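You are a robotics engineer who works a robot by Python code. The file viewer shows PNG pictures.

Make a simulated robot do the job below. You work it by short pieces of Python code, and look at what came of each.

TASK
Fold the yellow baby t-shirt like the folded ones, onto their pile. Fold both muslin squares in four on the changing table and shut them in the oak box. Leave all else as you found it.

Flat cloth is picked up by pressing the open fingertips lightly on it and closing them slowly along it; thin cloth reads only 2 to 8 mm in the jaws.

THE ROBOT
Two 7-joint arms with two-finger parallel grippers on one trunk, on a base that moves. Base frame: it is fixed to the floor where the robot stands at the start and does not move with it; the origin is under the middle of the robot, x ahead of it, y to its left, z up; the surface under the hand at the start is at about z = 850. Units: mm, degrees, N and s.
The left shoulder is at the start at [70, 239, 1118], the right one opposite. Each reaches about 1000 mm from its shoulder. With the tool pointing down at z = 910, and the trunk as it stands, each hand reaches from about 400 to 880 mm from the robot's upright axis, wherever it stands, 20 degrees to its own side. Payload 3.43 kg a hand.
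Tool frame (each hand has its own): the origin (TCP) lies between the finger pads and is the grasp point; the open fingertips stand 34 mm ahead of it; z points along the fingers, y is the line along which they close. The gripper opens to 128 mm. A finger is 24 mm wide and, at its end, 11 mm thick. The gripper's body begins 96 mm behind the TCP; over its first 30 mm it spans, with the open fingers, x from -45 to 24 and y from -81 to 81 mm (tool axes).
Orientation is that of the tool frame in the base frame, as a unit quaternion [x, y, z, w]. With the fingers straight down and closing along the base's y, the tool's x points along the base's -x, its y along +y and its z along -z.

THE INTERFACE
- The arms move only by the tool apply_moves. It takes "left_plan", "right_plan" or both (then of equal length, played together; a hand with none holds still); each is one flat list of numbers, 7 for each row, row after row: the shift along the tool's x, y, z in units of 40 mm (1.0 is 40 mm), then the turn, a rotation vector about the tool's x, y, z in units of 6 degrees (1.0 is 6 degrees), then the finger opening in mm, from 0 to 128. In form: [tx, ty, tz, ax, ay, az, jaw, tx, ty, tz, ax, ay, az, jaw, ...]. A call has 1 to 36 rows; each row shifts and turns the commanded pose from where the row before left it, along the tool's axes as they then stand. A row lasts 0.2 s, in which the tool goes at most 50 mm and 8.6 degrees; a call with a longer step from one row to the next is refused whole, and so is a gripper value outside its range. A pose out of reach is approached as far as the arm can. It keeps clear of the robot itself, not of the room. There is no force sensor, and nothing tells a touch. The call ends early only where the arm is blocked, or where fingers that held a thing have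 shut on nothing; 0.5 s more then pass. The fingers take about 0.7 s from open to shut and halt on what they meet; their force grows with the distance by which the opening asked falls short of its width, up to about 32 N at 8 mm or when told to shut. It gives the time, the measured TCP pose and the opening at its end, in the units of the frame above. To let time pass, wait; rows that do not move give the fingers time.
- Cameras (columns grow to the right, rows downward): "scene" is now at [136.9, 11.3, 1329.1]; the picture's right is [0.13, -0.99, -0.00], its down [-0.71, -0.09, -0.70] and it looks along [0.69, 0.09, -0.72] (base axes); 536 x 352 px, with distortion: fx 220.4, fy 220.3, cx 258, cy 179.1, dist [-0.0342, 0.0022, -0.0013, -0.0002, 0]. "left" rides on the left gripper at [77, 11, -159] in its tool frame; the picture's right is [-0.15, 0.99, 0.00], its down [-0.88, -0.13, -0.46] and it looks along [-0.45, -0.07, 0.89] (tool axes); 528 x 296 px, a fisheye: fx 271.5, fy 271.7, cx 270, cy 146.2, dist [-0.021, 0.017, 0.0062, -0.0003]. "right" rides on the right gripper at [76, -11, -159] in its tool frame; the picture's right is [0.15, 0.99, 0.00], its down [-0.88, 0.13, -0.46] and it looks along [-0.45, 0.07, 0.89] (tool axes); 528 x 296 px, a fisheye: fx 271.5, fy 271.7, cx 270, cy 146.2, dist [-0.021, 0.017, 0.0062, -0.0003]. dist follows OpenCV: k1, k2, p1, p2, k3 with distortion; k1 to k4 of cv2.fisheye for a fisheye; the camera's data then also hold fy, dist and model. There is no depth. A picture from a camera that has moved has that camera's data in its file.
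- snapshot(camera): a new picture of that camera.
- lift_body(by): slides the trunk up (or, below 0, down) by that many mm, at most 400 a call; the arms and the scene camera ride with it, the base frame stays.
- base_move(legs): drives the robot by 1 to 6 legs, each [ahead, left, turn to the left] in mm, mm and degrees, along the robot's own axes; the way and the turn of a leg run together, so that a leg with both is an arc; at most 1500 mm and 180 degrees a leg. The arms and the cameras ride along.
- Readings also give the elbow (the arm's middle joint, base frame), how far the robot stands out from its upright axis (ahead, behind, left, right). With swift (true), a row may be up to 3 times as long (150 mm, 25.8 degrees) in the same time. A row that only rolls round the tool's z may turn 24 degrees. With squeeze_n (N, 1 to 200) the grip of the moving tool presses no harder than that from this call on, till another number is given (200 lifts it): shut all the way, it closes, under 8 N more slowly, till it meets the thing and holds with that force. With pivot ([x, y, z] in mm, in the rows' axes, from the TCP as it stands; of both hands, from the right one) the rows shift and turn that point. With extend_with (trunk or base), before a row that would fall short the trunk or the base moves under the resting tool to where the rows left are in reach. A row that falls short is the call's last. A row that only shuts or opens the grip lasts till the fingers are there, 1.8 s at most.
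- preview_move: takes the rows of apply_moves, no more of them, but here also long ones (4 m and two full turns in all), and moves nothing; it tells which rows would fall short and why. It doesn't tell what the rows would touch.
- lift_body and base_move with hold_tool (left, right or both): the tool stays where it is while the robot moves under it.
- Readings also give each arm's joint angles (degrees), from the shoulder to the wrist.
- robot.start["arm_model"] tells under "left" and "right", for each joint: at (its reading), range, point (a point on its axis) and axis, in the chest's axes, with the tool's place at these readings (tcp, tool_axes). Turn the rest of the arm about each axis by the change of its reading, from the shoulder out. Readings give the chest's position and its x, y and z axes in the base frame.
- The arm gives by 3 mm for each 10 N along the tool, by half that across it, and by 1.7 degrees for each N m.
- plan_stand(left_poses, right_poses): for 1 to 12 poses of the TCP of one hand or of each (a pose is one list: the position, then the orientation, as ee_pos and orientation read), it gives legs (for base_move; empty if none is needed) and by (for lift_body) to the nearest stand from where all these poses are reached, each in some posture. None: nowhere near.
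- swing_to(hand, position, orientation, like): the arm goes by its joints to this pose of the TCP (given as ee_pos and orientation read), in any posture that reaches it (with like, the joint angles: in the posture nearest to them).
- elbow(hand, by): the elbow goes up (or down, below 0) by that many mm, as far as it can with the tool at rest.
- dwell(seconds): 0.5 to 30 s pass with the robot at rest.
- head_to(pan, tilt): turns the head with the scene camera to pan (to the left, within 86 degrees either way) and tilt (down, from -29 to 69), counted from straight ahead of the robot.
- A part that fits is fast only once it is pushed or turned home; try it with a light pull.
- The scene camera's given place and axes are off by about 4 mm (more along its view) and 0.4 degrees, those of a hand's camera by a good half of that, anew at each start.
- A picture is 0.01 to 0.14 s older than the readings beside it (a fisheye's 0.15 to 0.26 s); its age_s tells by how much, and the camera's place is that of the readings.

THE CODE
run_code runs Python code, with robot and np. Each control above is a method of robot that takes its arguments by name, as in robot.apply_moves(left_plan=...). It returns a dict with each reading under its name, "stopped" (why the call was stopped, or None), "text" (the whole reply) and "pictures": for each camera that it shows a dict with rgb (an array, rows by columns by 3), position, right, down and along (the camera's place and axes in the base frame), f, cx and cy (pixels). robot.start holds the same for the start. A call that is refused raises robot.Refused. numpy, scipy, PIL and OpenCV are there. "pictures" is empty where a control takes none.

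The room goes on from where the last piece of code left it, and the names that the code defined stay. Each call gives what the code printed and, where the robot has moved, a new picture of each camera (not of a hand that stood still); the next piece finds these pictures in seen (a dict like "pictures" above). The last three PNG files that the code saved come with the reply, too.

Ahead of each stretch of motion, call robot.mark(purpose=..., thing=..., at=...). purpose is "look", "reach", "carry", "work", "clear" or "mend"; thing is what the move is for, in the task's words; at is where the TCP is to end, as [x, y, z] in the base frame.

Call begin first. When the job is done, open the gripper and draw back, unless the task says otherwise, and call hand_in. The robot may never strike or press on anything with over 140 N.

Request:
begin()

```text
The code runs in /workdir/runs/start0.
t: 0.0
left_ee_pos: [676.0, 321.2, 1030.1]
left_orientation: [0.0, 1.0, 0.0, -0.002]
left_finger_gap: 128.0
left_joint angles: [108.5, 42.5, -97.4, 81.5, 102.6, -97.0, 38.9]
left_elbow: [392.0, 505.0, 1221.0]
right_ee_pos: [503.6, -141.7, 1054.0]
right_orientation: [0.001, 1.0, 0.0, 0.001]
right_finger_gap: 128.0
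right_joint angles: [109.0, 36.1, -85.8, 115.1, -69.8, 97.1, -99.1]
right_elbow: [415.0, -466.0, 1239.0]
trunk travel left (down, up): [-598.0, 342.0]
robot x, y, heading: [-0.2, -0.5, 0.0]
stands out: [730.0, 300.0, 580.0, 540.0]
chest position: [4.9, 0.5, 1117.8]
chest axes: [[1.0, 0.0, -0.0044], [0.0, 1.0, -0.0004], [0.0044, 0.0004, 1.0]]
head pan, tilt: [7.5, 45.4]
at 0 s; pictures: scene, right, left
```

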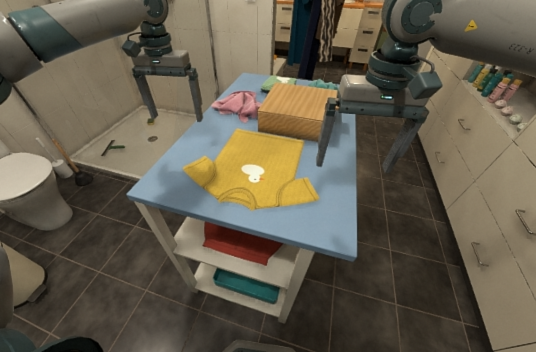

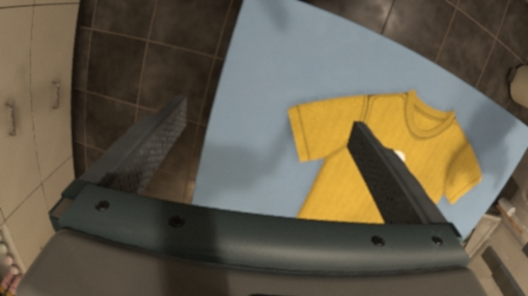

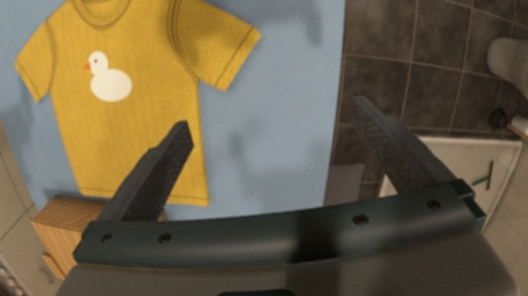

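```python
import numpy as np, cv2
from PIL import Image
print(robot.start.keys())
for k,v in robot.start['pictures'].items():
    print(k,{a:(b if a!='rgb' else b.shape) for a,b in v.items()})
print(robot.start['arm_model'])
def up(p,name,s=3,box=None):
    im=Image.fromarray(np.asarray(p['rgb']).astype(np.uint8))
    if box: im=im.crop(box)
    im=im.resize((int(im.width*s),int(im.height*s)),Image.LANCZOS); im.save(name)
P=robot.start['pictures']
up(P['scene'],'a.png',3)
up(P['scene'],'b.png',7,(170,60,370,230))
```

```text
dict_keys(['stopped', 'text', 't', 'left_ee_pos', 'left_orientation', 'left_finger_gap', 'left_joint angles', 'left_elbow', 'right_ee_pos', 'right_orientation', 'right_finger_gap', 'right_joint angles', 'right_elbow', 'trunk travel left (down, up)', 'robot x, y, heading', 'stands out', 'chest position', 'chest axes', 'head pan, tilt', 'pictures', 'arm_model'])
scene {'position': array([ 136.9,   11.3, 1329.1]), 'right': array([ 1.311e-01, -9.914e-01, -1.000e-04]), 'down': array([-0.7093, -0.0937, -0.6986]), 'along': array([ 0.6926,  0.0917, -0.7155]), 'f': 220.4, 'cx': 258.0, 'cy': 179.1, 'fy': 220.3, 'dist': array([-0.0342,  0.0022, -0.0013, -0.0002,  0.    ]), 'model': 'radial', 'age_s': 0.023, 'rgb': (352, 536, 3)}
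right {'position': array([ 426.2, -153. , 1213.6]), 'right': array([-1.454e-01,  9.894e-01, -3.000e-04]), 'down': array([0.8809, 0.1295, 0.4553]), 'along': array([ 0.4505,  0.066 , -0.8904]), 'f': 271.5, 'cx': 270.0, 'cy': 146.2, 'fy': 271.7, 'dist': array([-0.021 ,  0.017 ,  0.0062, -0.0003]), 'model': 'fisheye', 'age_s': 0.23, 'rgb': (296, 528, 3)}
left {'position': array([ 600.6,  331.8, 1189.7]), 'right': array([ 1.452e-01,  9.894e-01, -8.000e-04]), 'down': array([ 0.8826, -0.1292,  0.452 ]), 'along': array([ 0.4471, -0.0663, -0.892 ]), 'f': 271.5, 'cx': 270.0, 'cy': 146.2, 'fy': 271.7, 'dist': array([-0.021 ,  0.017 ,  0.0062, -0.0003]), 'model': 'fisheye', 'age_s': 0.24, 'rgb': (296, 528, 3)}
{'left': {'at': [108.46, 42.48, -97.45, 81.46, 102.59, -96.99, 38.87], 'range': [[-66.0, 170.0], [-23.0, 147.0], [-147.0, 147.0], [2.0, 144.0], [-164.0, 164.0], [-115.0, 115.0], [-172.0, 172.0]], 'point': [[65.1, 162.8, 0.7], [65.1, 238.9, 0.8], [154.9, 325.7, 31.2], [386.4, 504.3, 105.2], [488.9, 462.6, 126.0], [665.6, 320.0, 154.8], [665.9, 320.1, 99.8]], 'axis': [[0.0, -1.0, -0.0004], [-0.3208, -0.0004, 0.9472], [-0.6985, -0.6753, -0.2369], [0.2352, 0.096, -0.9672], [-0.7721, 0.6229, -0.1259], [-0.6275, -0.7786, -0.0045], [-0.0061, -0.0009, 1.0]], 'slides': [False, False, False, False, False, False, False], 'tcp': [667.0, 320.2, -81.2], 'tool_axes': [[-1.0, -0.0001, -0.0061], [-0.0001, 1.0, 0.0009], [0.0061, 0.0009, -1.0]]}, 'right': {'at': [108.96, 36.13, -85.77, 115.1, -69.76, 97.1, -99.06], 'range': [[-66.0, 170.0], [-23.0, 147.0], [-147.0, 147.0], [2.0, 144.0], [-164.0, 164.0], [-115.0, 115.0], [-172.0, 172.0]], 'point': [[65.1, -163.8, 0.6], [65.1, -239.9, 0.5], [163.1, -315.7, 34.7], [409.2, -466.3, 122.9], [456.0, -367.1, 148.0], [492.0, -142.9, 176.8], [492.6, -142.8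, 121.8]], 'axis': [[0.0, -1.0, -0.0004], [0.3291, 0.0004, -0.9443], [0.7627, -0.5898, 0.2655], [-0.3693, -0.06, 0.9274], [0.1573, 0.9795, 0.126], [-0.9871, 0.1597, -0.0096], [0.0099, 0.0009, -1.0]], 'slides': [False, False, False, False, False, False, False], 'tcp': [494.4, -142.7, -59.2], 'tool_axes': [[-0.9999, 0.0023, -0.0099], [0.0023, 1.0, 0.0009], [0.0099, 0.0009, -1.0]]}}
at 0 s; pictures: a.png, b.png
```

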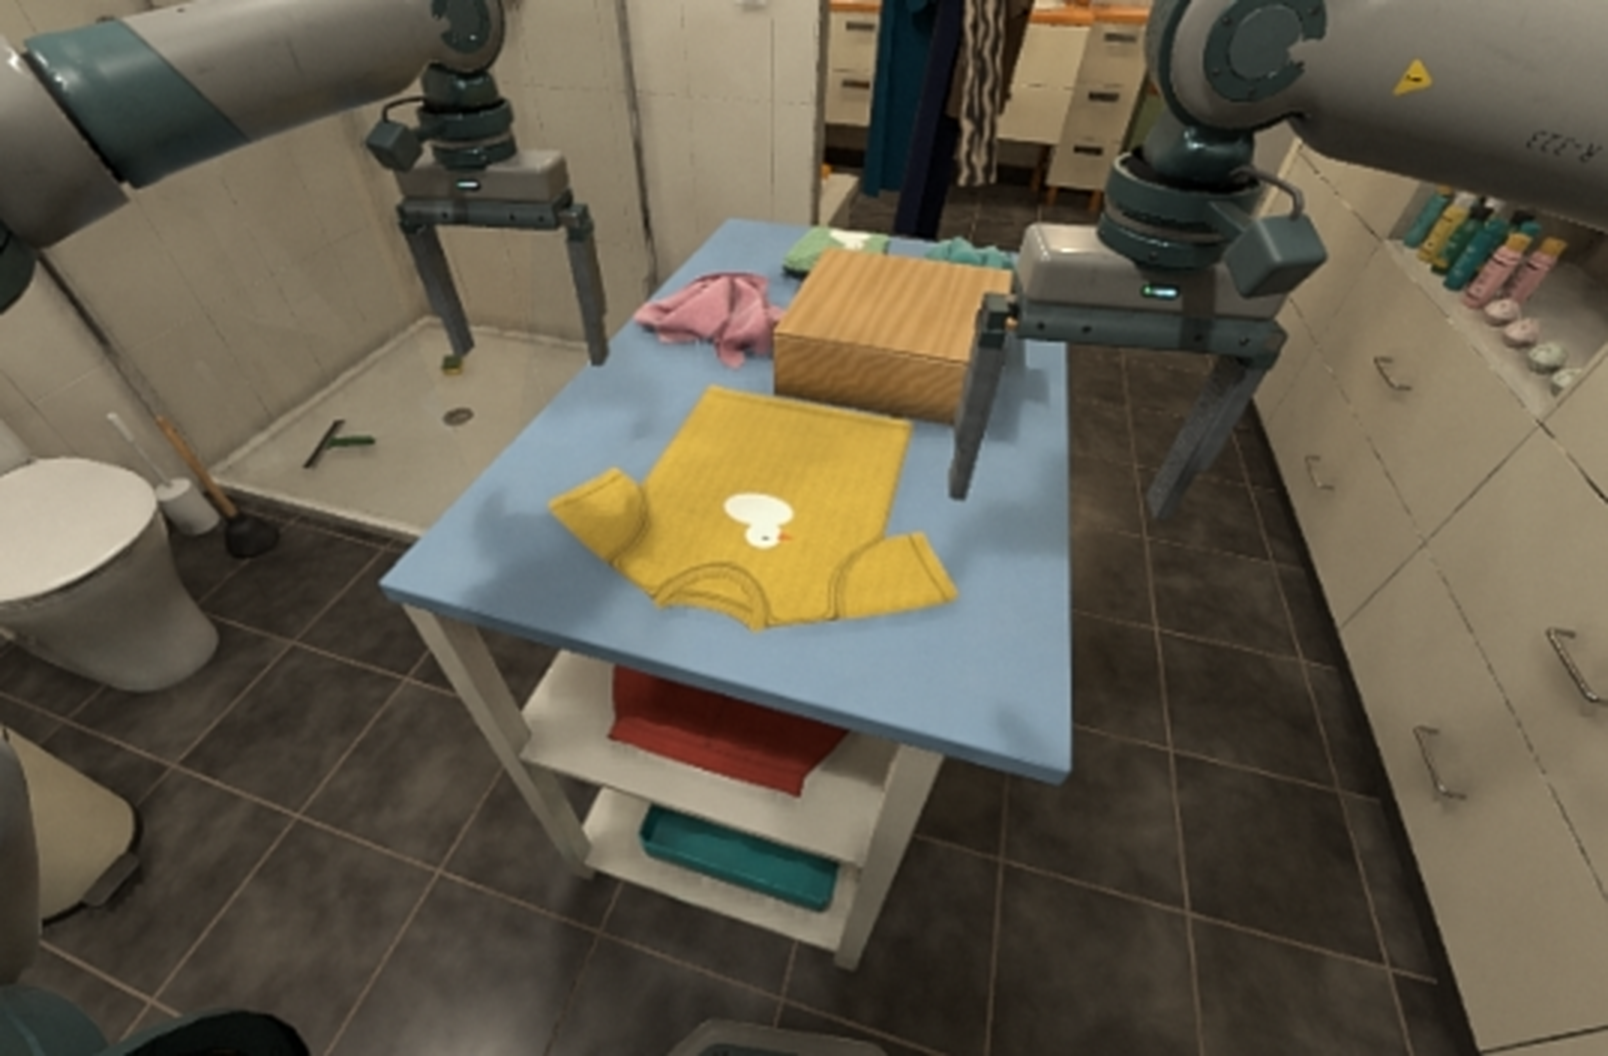

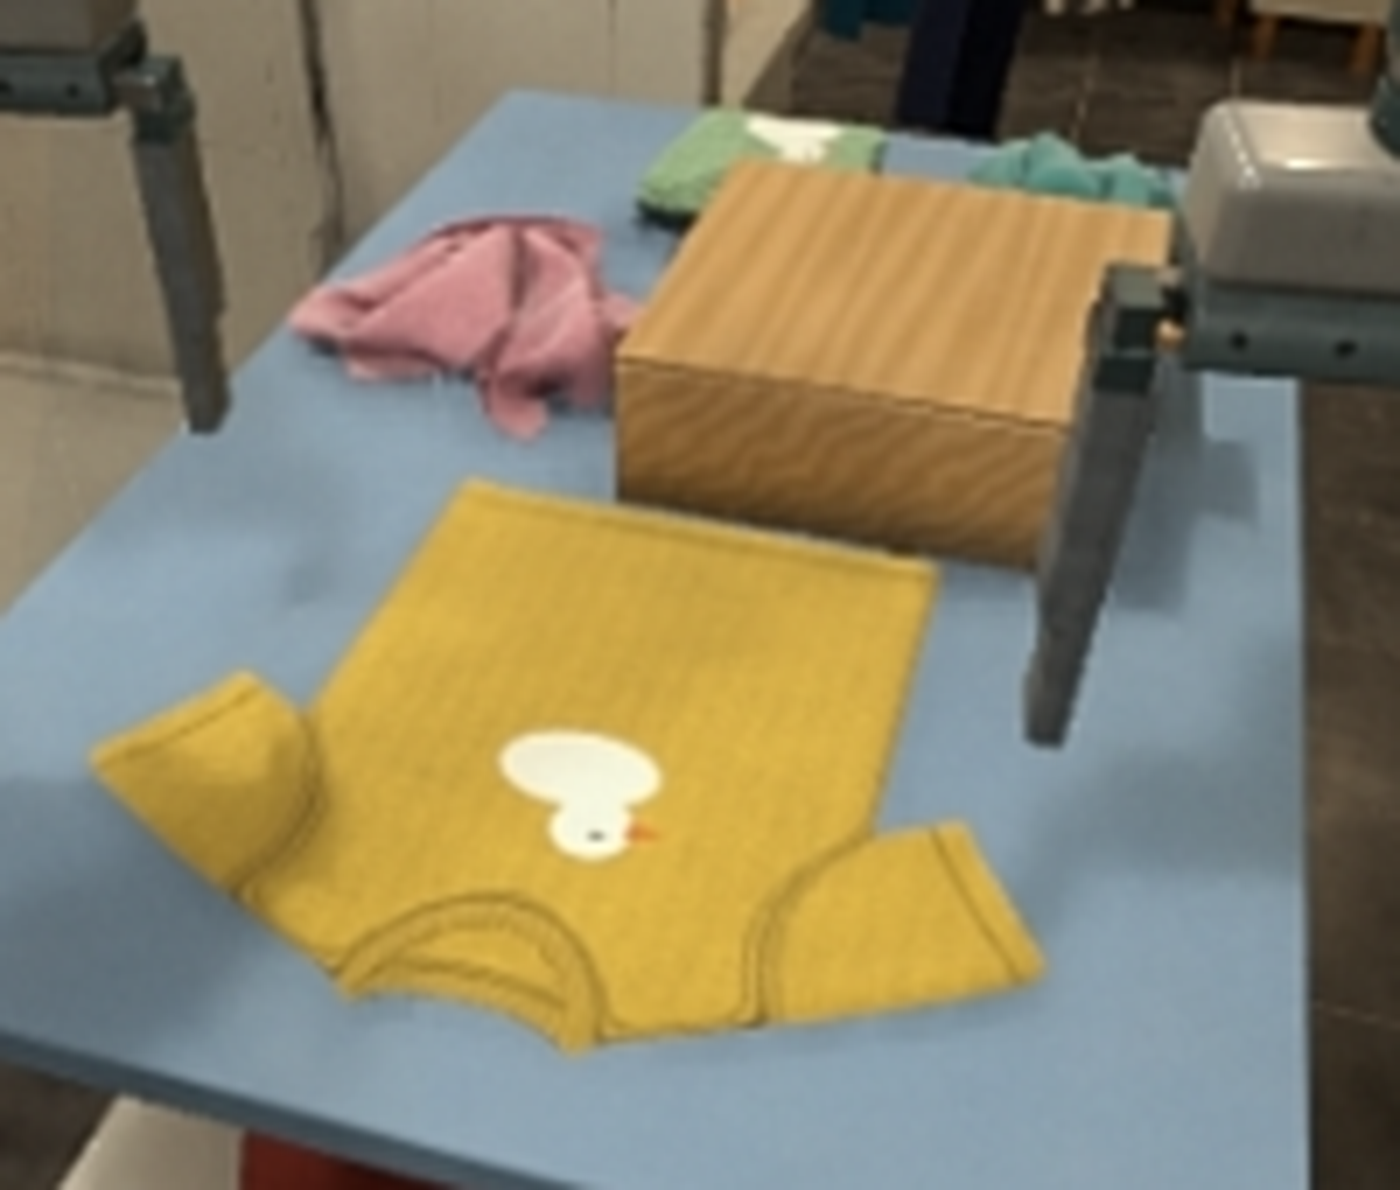

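```python
from scipy.spatial.transform import Rotation as Rot
from PIL import ImageDraw
def ray(p,uv):
    uv=np.atleast_2d(np.array(uv,float))
    K=np.array([[p['f'],0,p['cx']],[0,p['fy'],p['cy']],[0,0,1]])
    if p['model']=='fisheye':
        x=(uv[:,0]-p['cx'])/p['f']; y=(uv[:,1]-p['cy'])/p['fy']
        td=np.hypot(x,y); th=td.copy(); k=p['dist']
        for _ in range(20):
            f=th*(1+k[0]*th**2+k[1]*th**4+k[2]*th**6+k[3]*th**8)-td
            df=1+3*k[0]*th**2+5*k[1]*th**4+7*k[2]*th**6+9*k[3]*th**8
            th-=f/df
        s=np.sin(th)/np.maximum(td,1e-9)
        d=np.stack([x*s,y*s,np.cos(th)],1)
    else:
        n=cv2.undistortPointsIter(uv.reshape(-1,1,2),K,np.array(p['dist']),None,None,(3,50,1e-9)).reshape(-1,2)
        d=np.c_[n,np.ones(len(n))]
    R=np.stack([p['right'],p['down'],p['along']],1)
    d=d@R.T
    return d/np.linalg.norm(d,axis=1,keepdims=True)
def onz(p,uv,z=850):
    d=ray(p,uv); t=(z-p['position'][2])/d[:,2]
    return p['position']+d*t[:,None]
def proj(p,X):
    X=np.atleast_2d(np.array(X,float))
    R=np.stack([p['right'],p['down'],p['along']],1)
    c=(X-p['position'])@R
    k=p['dist']
    if p['model']=='fisheye':
        r=np.hypot(c[:,0],c[:,1]); th=np.arctan2(r,c[:,2])
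        td=th*(1+k[0]*th**2+k[1]*th**4+k[2]*th**6+k[3]*th**8)
        s=td/np.maximum(r,1e-9)
        u=c[:,0]*s*p['f']+p['cx']; v=c[:,1]*s*p['fy']+p['cy']
        bad=th>1.4
    else:
        z=np.maximum(c[:,2],1e-6); x=c[:,0]/z; y=c[:,1]/z; r2=x*x+y*y
        g=1+k[0]*r2+k[1]*r2**2+k[4]*r2**3
        u=(x*g+2*k[2]*x*y+k[3]*(r2+2*x*x))*p['f']+p['cx']; v=(y*g+k[2]*(r2+2*y*y)+2*k[3]*x*y)*p['fy']+p['cy']
        bad=(c[:,2]<1)|(r2>4)
    u[bad]=-1e4; v[bad]=-1e4
    return np.stack([u,v],1)
def tri(obs):
    A=np.zeros((3,3)); b=np.zeros(3)
    for p,uv in obs:
        d=ray(p,uv)[0]; M=np.eye(3)-np.outer(d,d); A+=M; b+=M@p['position']
    X=np.linalg.solve(A,b)
    return X,[np.round(proj(p,X)[0]-np.array(uv),1) for p,uv in obs]
def ortho(p,x0,x1,y0,y1,z=850,s=1.5,name=None,grid=50):
    # up = +x, left = +y
    H=int((x1-x0)*s); W=int((y1-y0)*s)
    xs=x1-(np.arange(H)+.5)/s; ys=y1-(np.arange(W)+.5)/s
    XX,YY=np.meshgrid(xs,ys,indexing='ij')
    uv=proj(p,np.stack([XX.ravel(),YY.ravel(),np.full(XX.size,z)],1)).astype(np.float32)
    im=cv2.remap(np.asarray(p['rgb']).astype(np.uint8),uv[:,0].reshape(H,W),uv[:,1].reshape(H,W),cv2.INTER_CUBIC)
    if name:
        I=Image.fromarray(im); d=ImageDraw.Draw(I,'RGBA')
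        if grid:
            for x in range(int(np.ceil(x0/grid))*grid,int(x1)+1,grid):
                d.line([(0,(x1-x)*s),(W,(x1-x)*s)],fill=(255,255,255,60)); d.text((2,(x1-x)*s),str(x),fill=(255,255,0,255))
            for y in range(int(np.ceil(y0/grid))*grid,int(y1)+1,grid):
                d.line([((y1-y)*s,0),((y1-y)*s,H)],fill=(255,255,255,60)); d.text(((y1-y)*s+2,2),str(y),fill=(255,255,0,255))
        I.save(name)
    return im
S0=P['scene']
print(onz(S0,np.array([[384,582],[1071,771],[727,220]])/3-0.33))
ortho(S0,300,1700,-300,700,s=1,name='a.png',grid=100)
ortho(P['left'],300,1000,-250,500,s=1.3,name='b.png')
ortho(P['right'],300,1000,-250,500,s=1.3,name='c.png')
```

```text
[[ 492.71462655  437.72946873  850.        ]
 [ 384.60547599 -182.91972237  850.        ]
 [1441.83120008  277.57056477  850.        ]]
at 0 s; pictures: a.png, b.png, c.png
```

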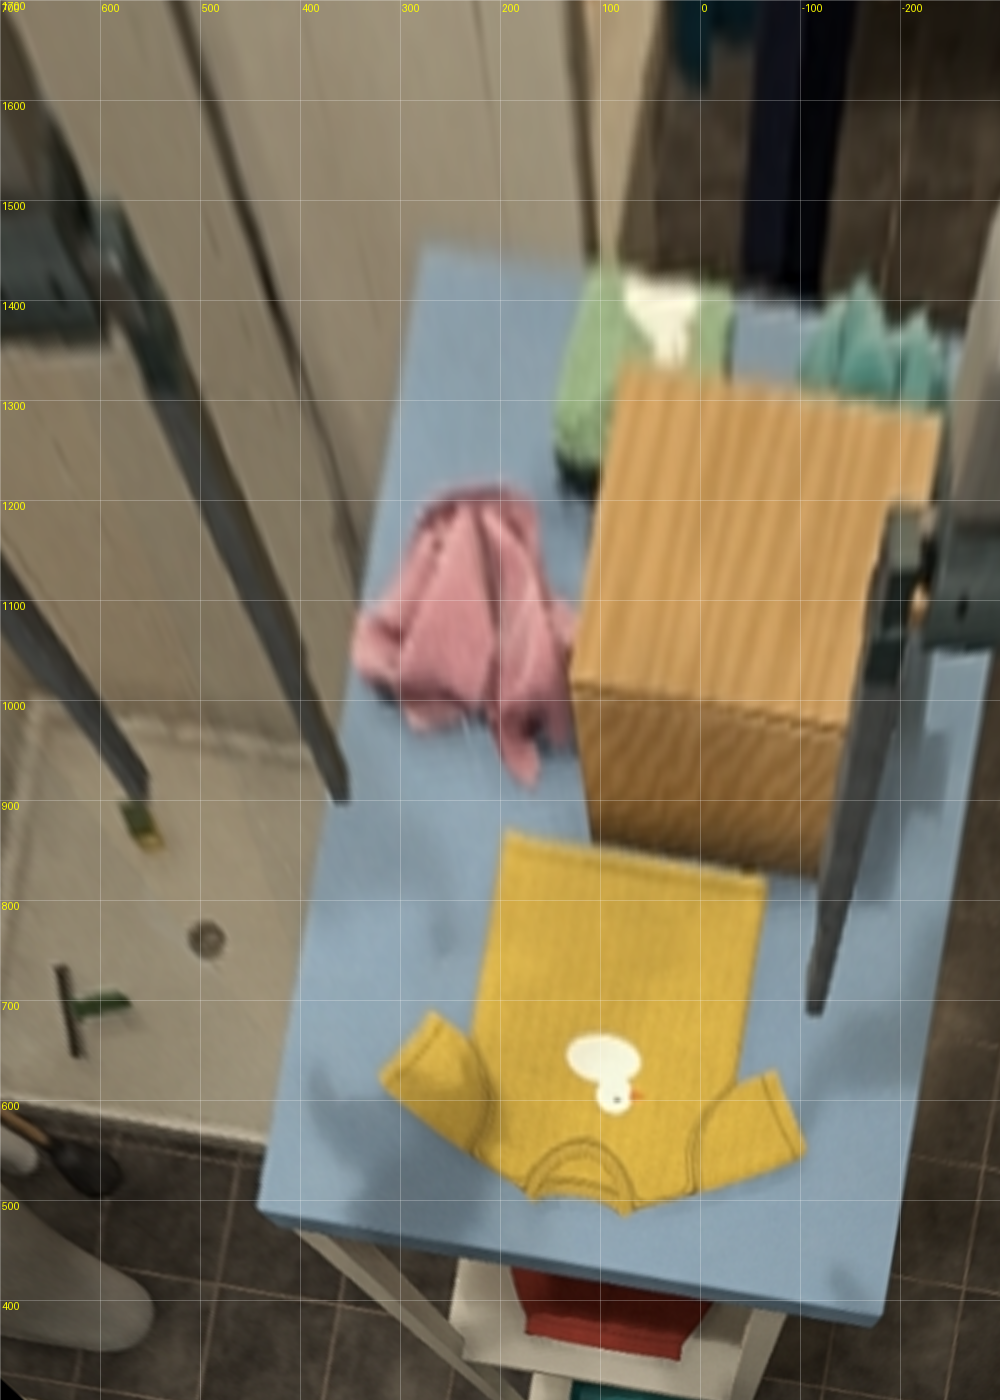

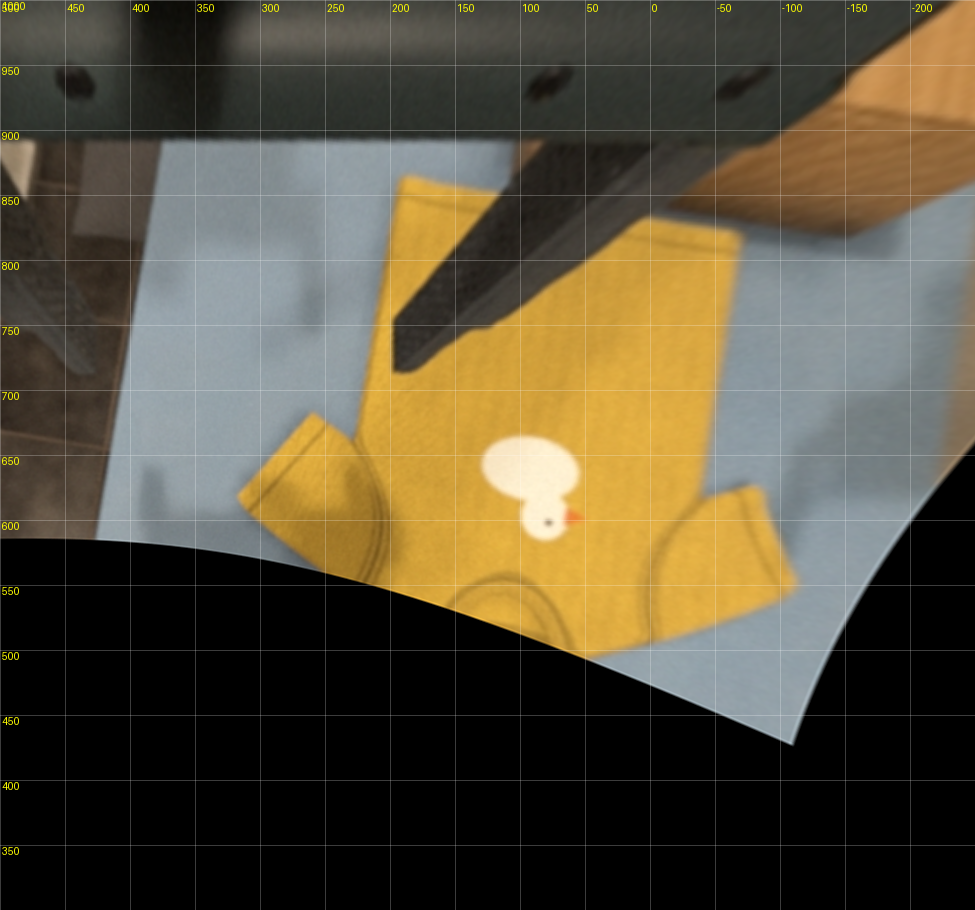

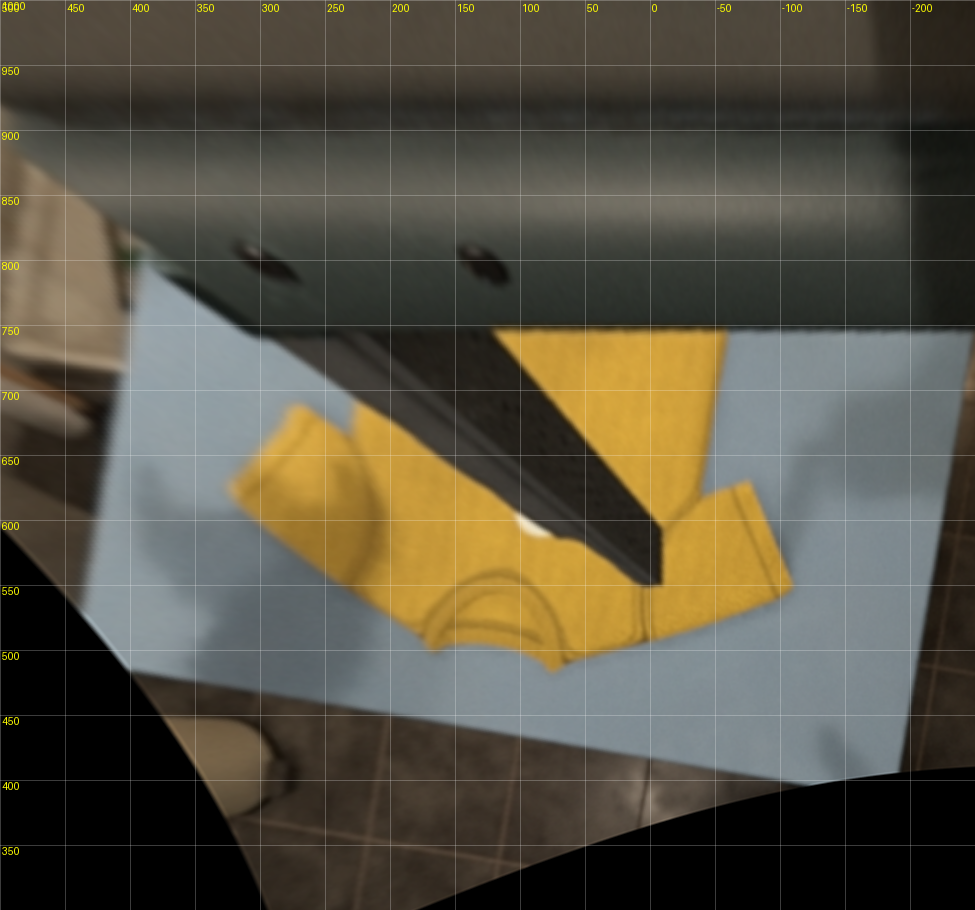

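```python
ortho(S0,-200,3000,-1600,2200,z=0,s=0.35,name='a.png',grid=200)
up(P['right'],'b.png',3)
up(P['left'],'c.png',3)
```

```text
at 0 s; pictures: a.png, b.png, c.png
```

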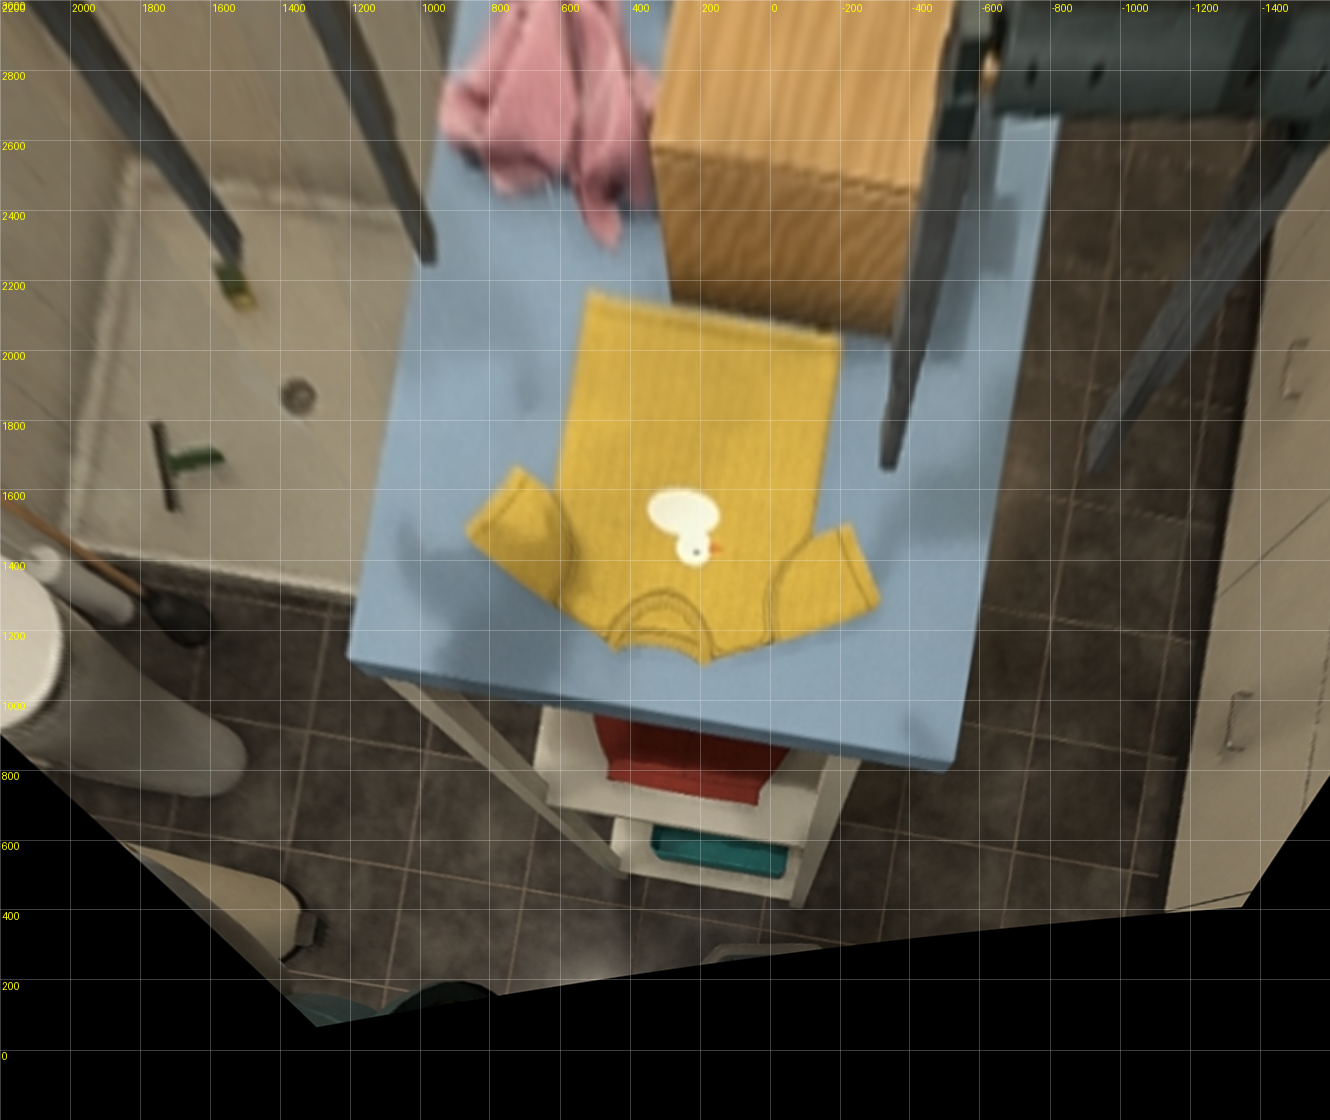

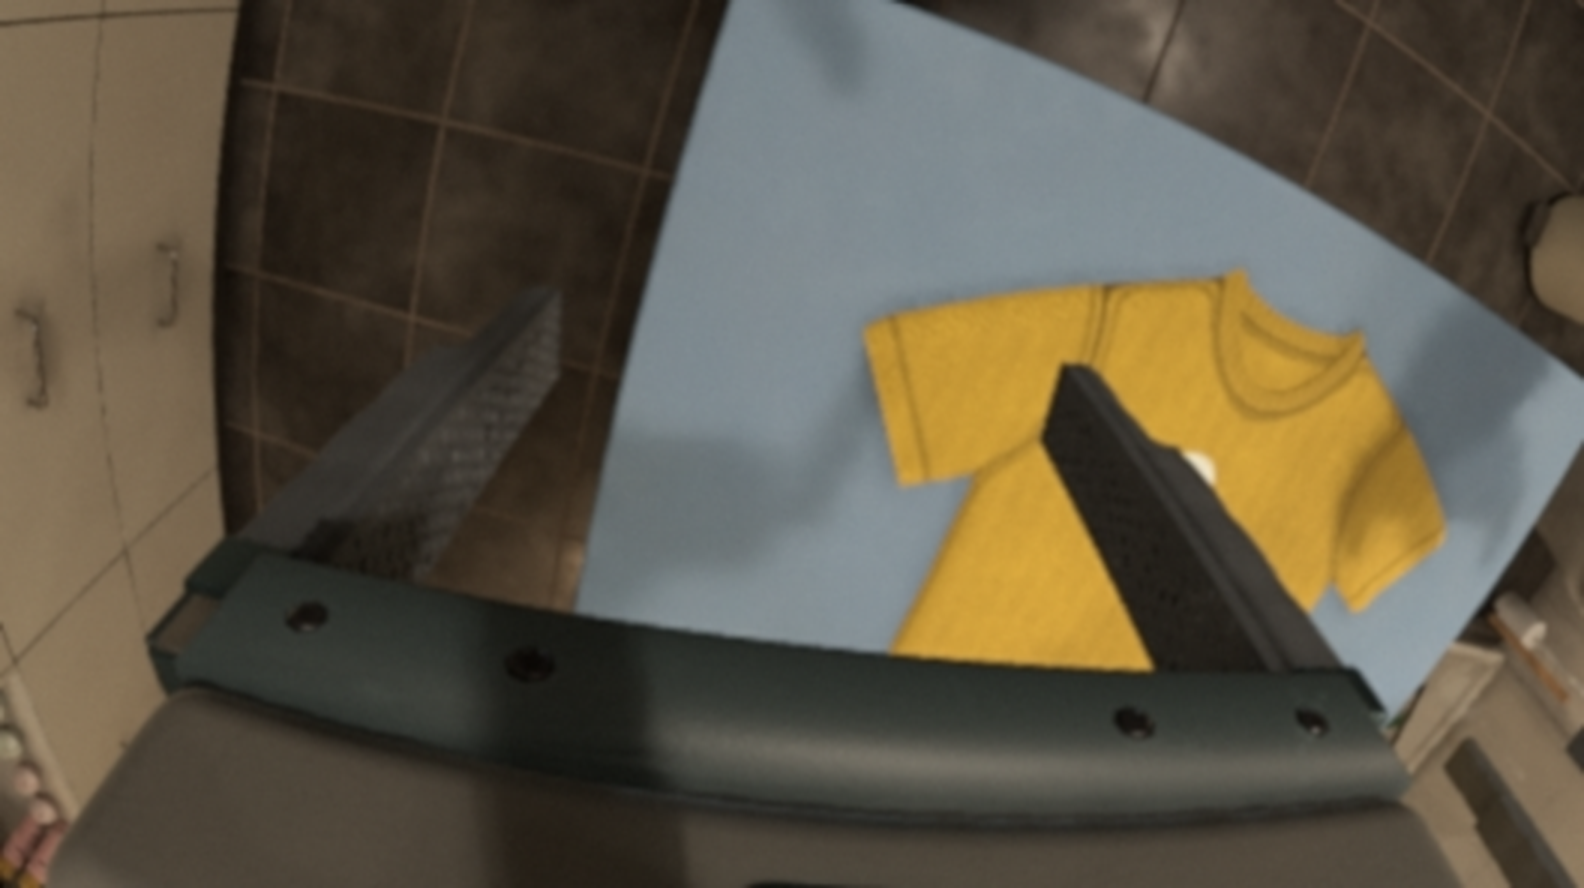

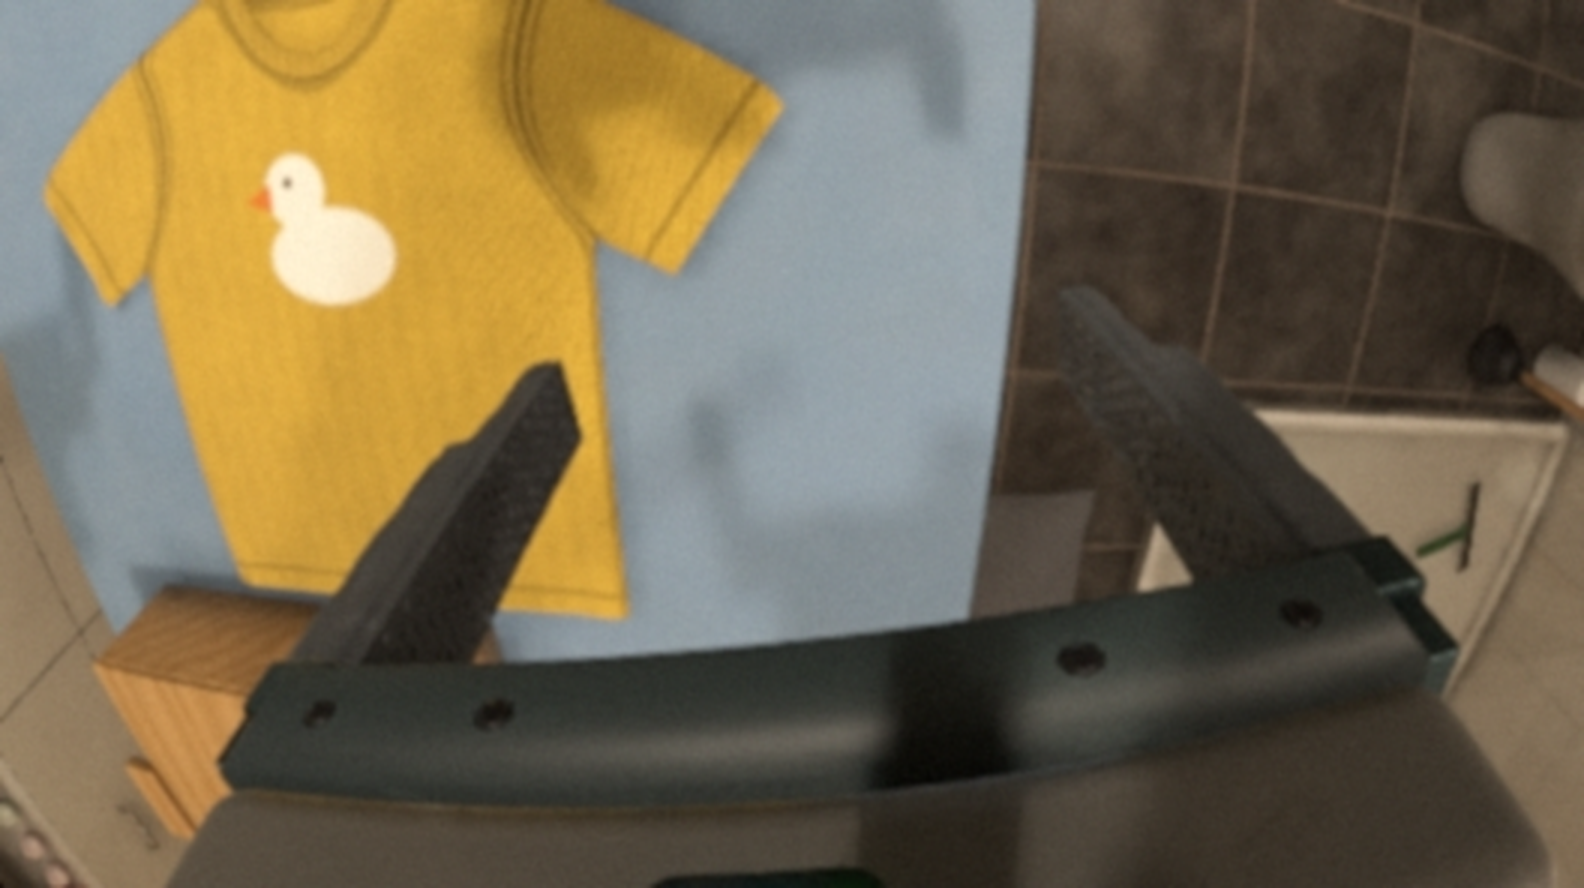

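```python
robot.mark(purpose="look",thing="the folded t-shirts on their pile",at=[504,-142,1354])
r=robot.lift_body(by=300)
print(r['text'])
S1=robot.snapshot(camera='scene')['pictures']['scene']
up(S1,'a.png',3)
ortho(S1,300,1550,-400,500,s=1.1,name='b.png',grid=100)
```

```text
t: 4.3
left_ee_pos: [676.4, 321.7, 1328.9]
left_orientation: [0.0, 1.0, 0.0, -0.002]
left_finger_gap: 128.0
left_joint angles: [108.5, 42.6, -97.5, 81.7, 102.6, -96.9, 38.9]
left_elbow: [391.0, 506.0, 1520.0]
right_ee_pos: [504.0, -141.9, 1353.4]
right_orientation: [0.001, 1.0, 0.0, 0.0]
right_finger_gap: 128.0
right_joint angles: [109.0, 36.2, -85.8, 115.2, -69.6, 97.1, -99.0]
right_elbow: [414.0, -466.0, 1539.0]
trunk travel left (down, up): [-898.0, 42.0]
robot x, y, heading: [-0.2, -0.5, 0.0]
stands out: [730.0, 300.0, 580.0, 540.0]
chest position: [6.3, 0.7, 1417.2]
chest axes: [[1.0, 0.0, -0.0044], [0.0, 1.0, -0.0005], [0.0044, 0.0005, 1.0]]
head pan, tilt: [7.5, 45.4]
at 4 s; pictures: scene, right, left, a.png, b.png
```

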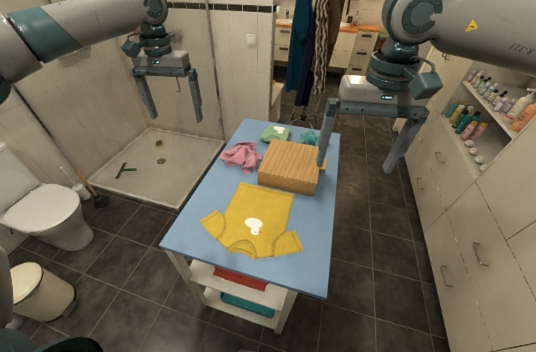

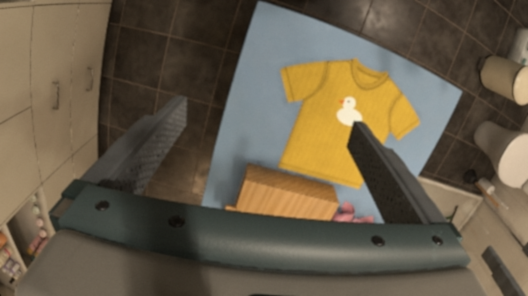

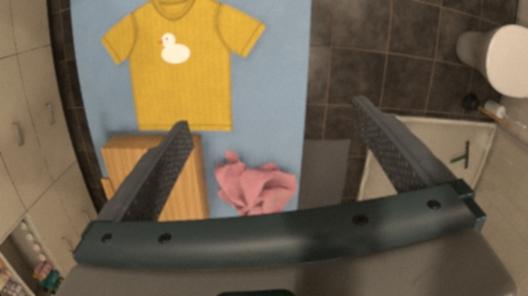

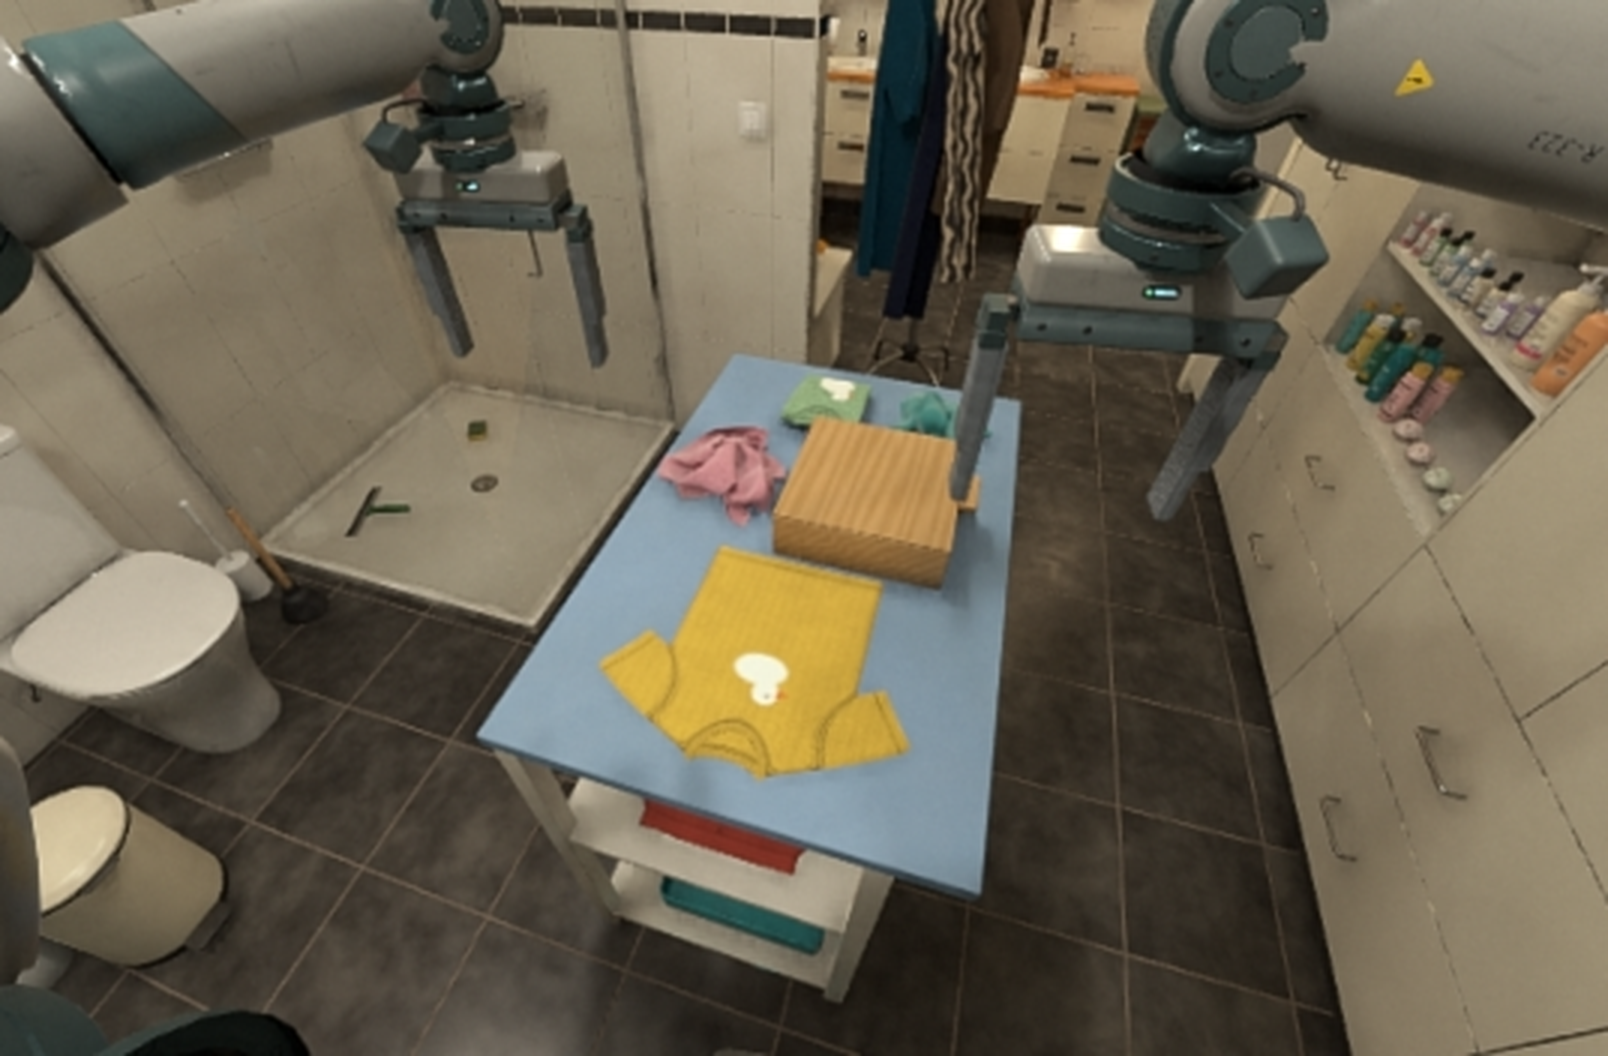

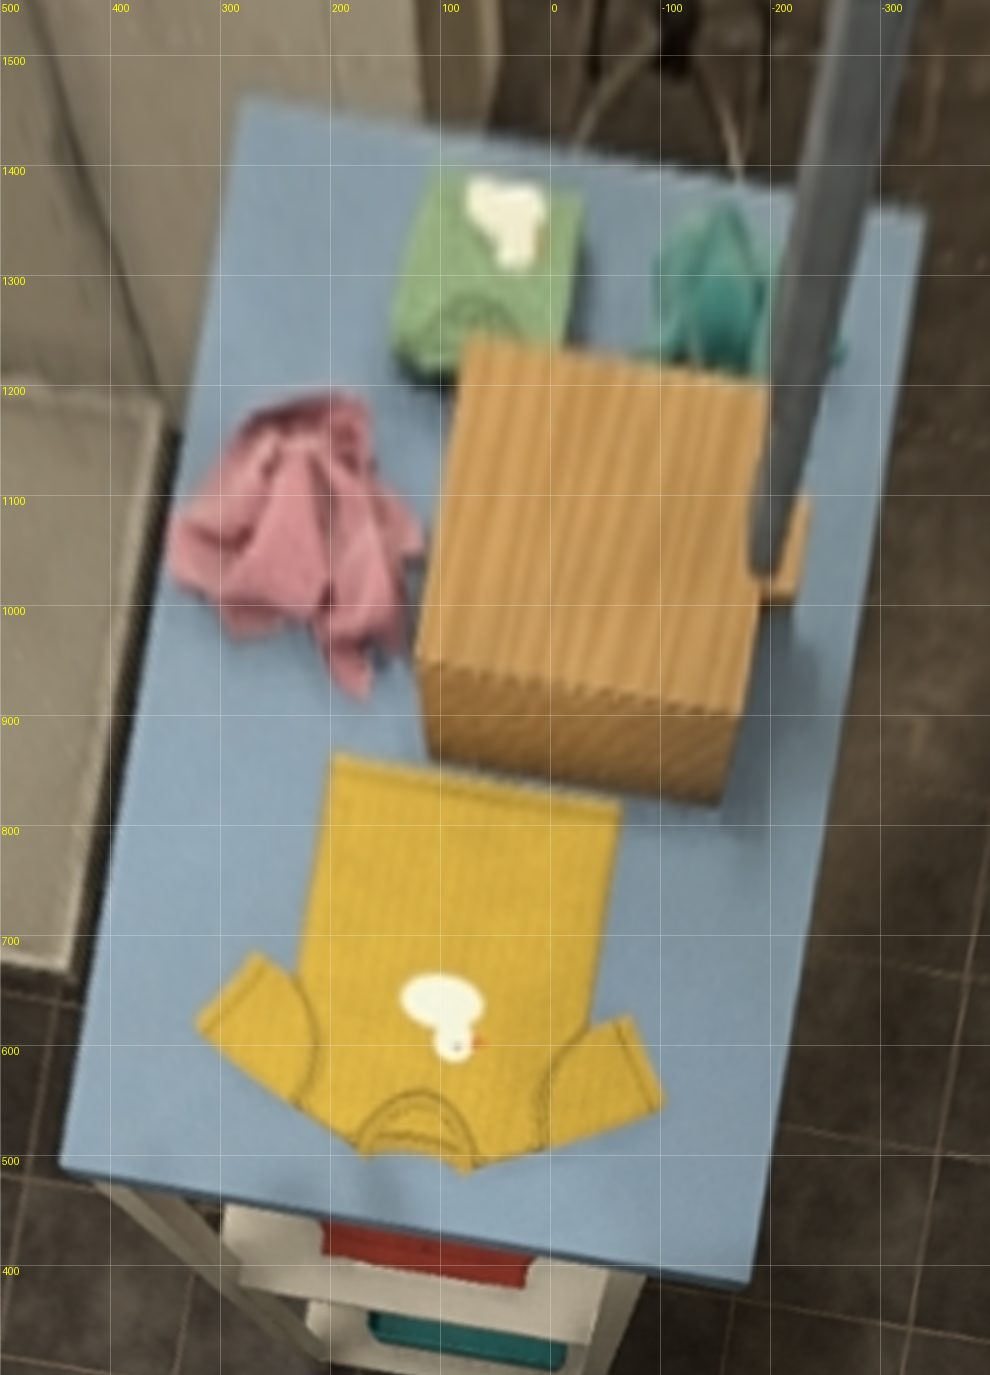

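```python
L1=seen['left']; R1=seen['right']
up(S1,'a.png',14,(235,110,345,175))
up(L1,'b.png',5,(80,0,330,230))
up(S0,'c.png',16,(250,65,345,115))
```

```text
at 4 s; pictures: a.png, b.png, c.png
```

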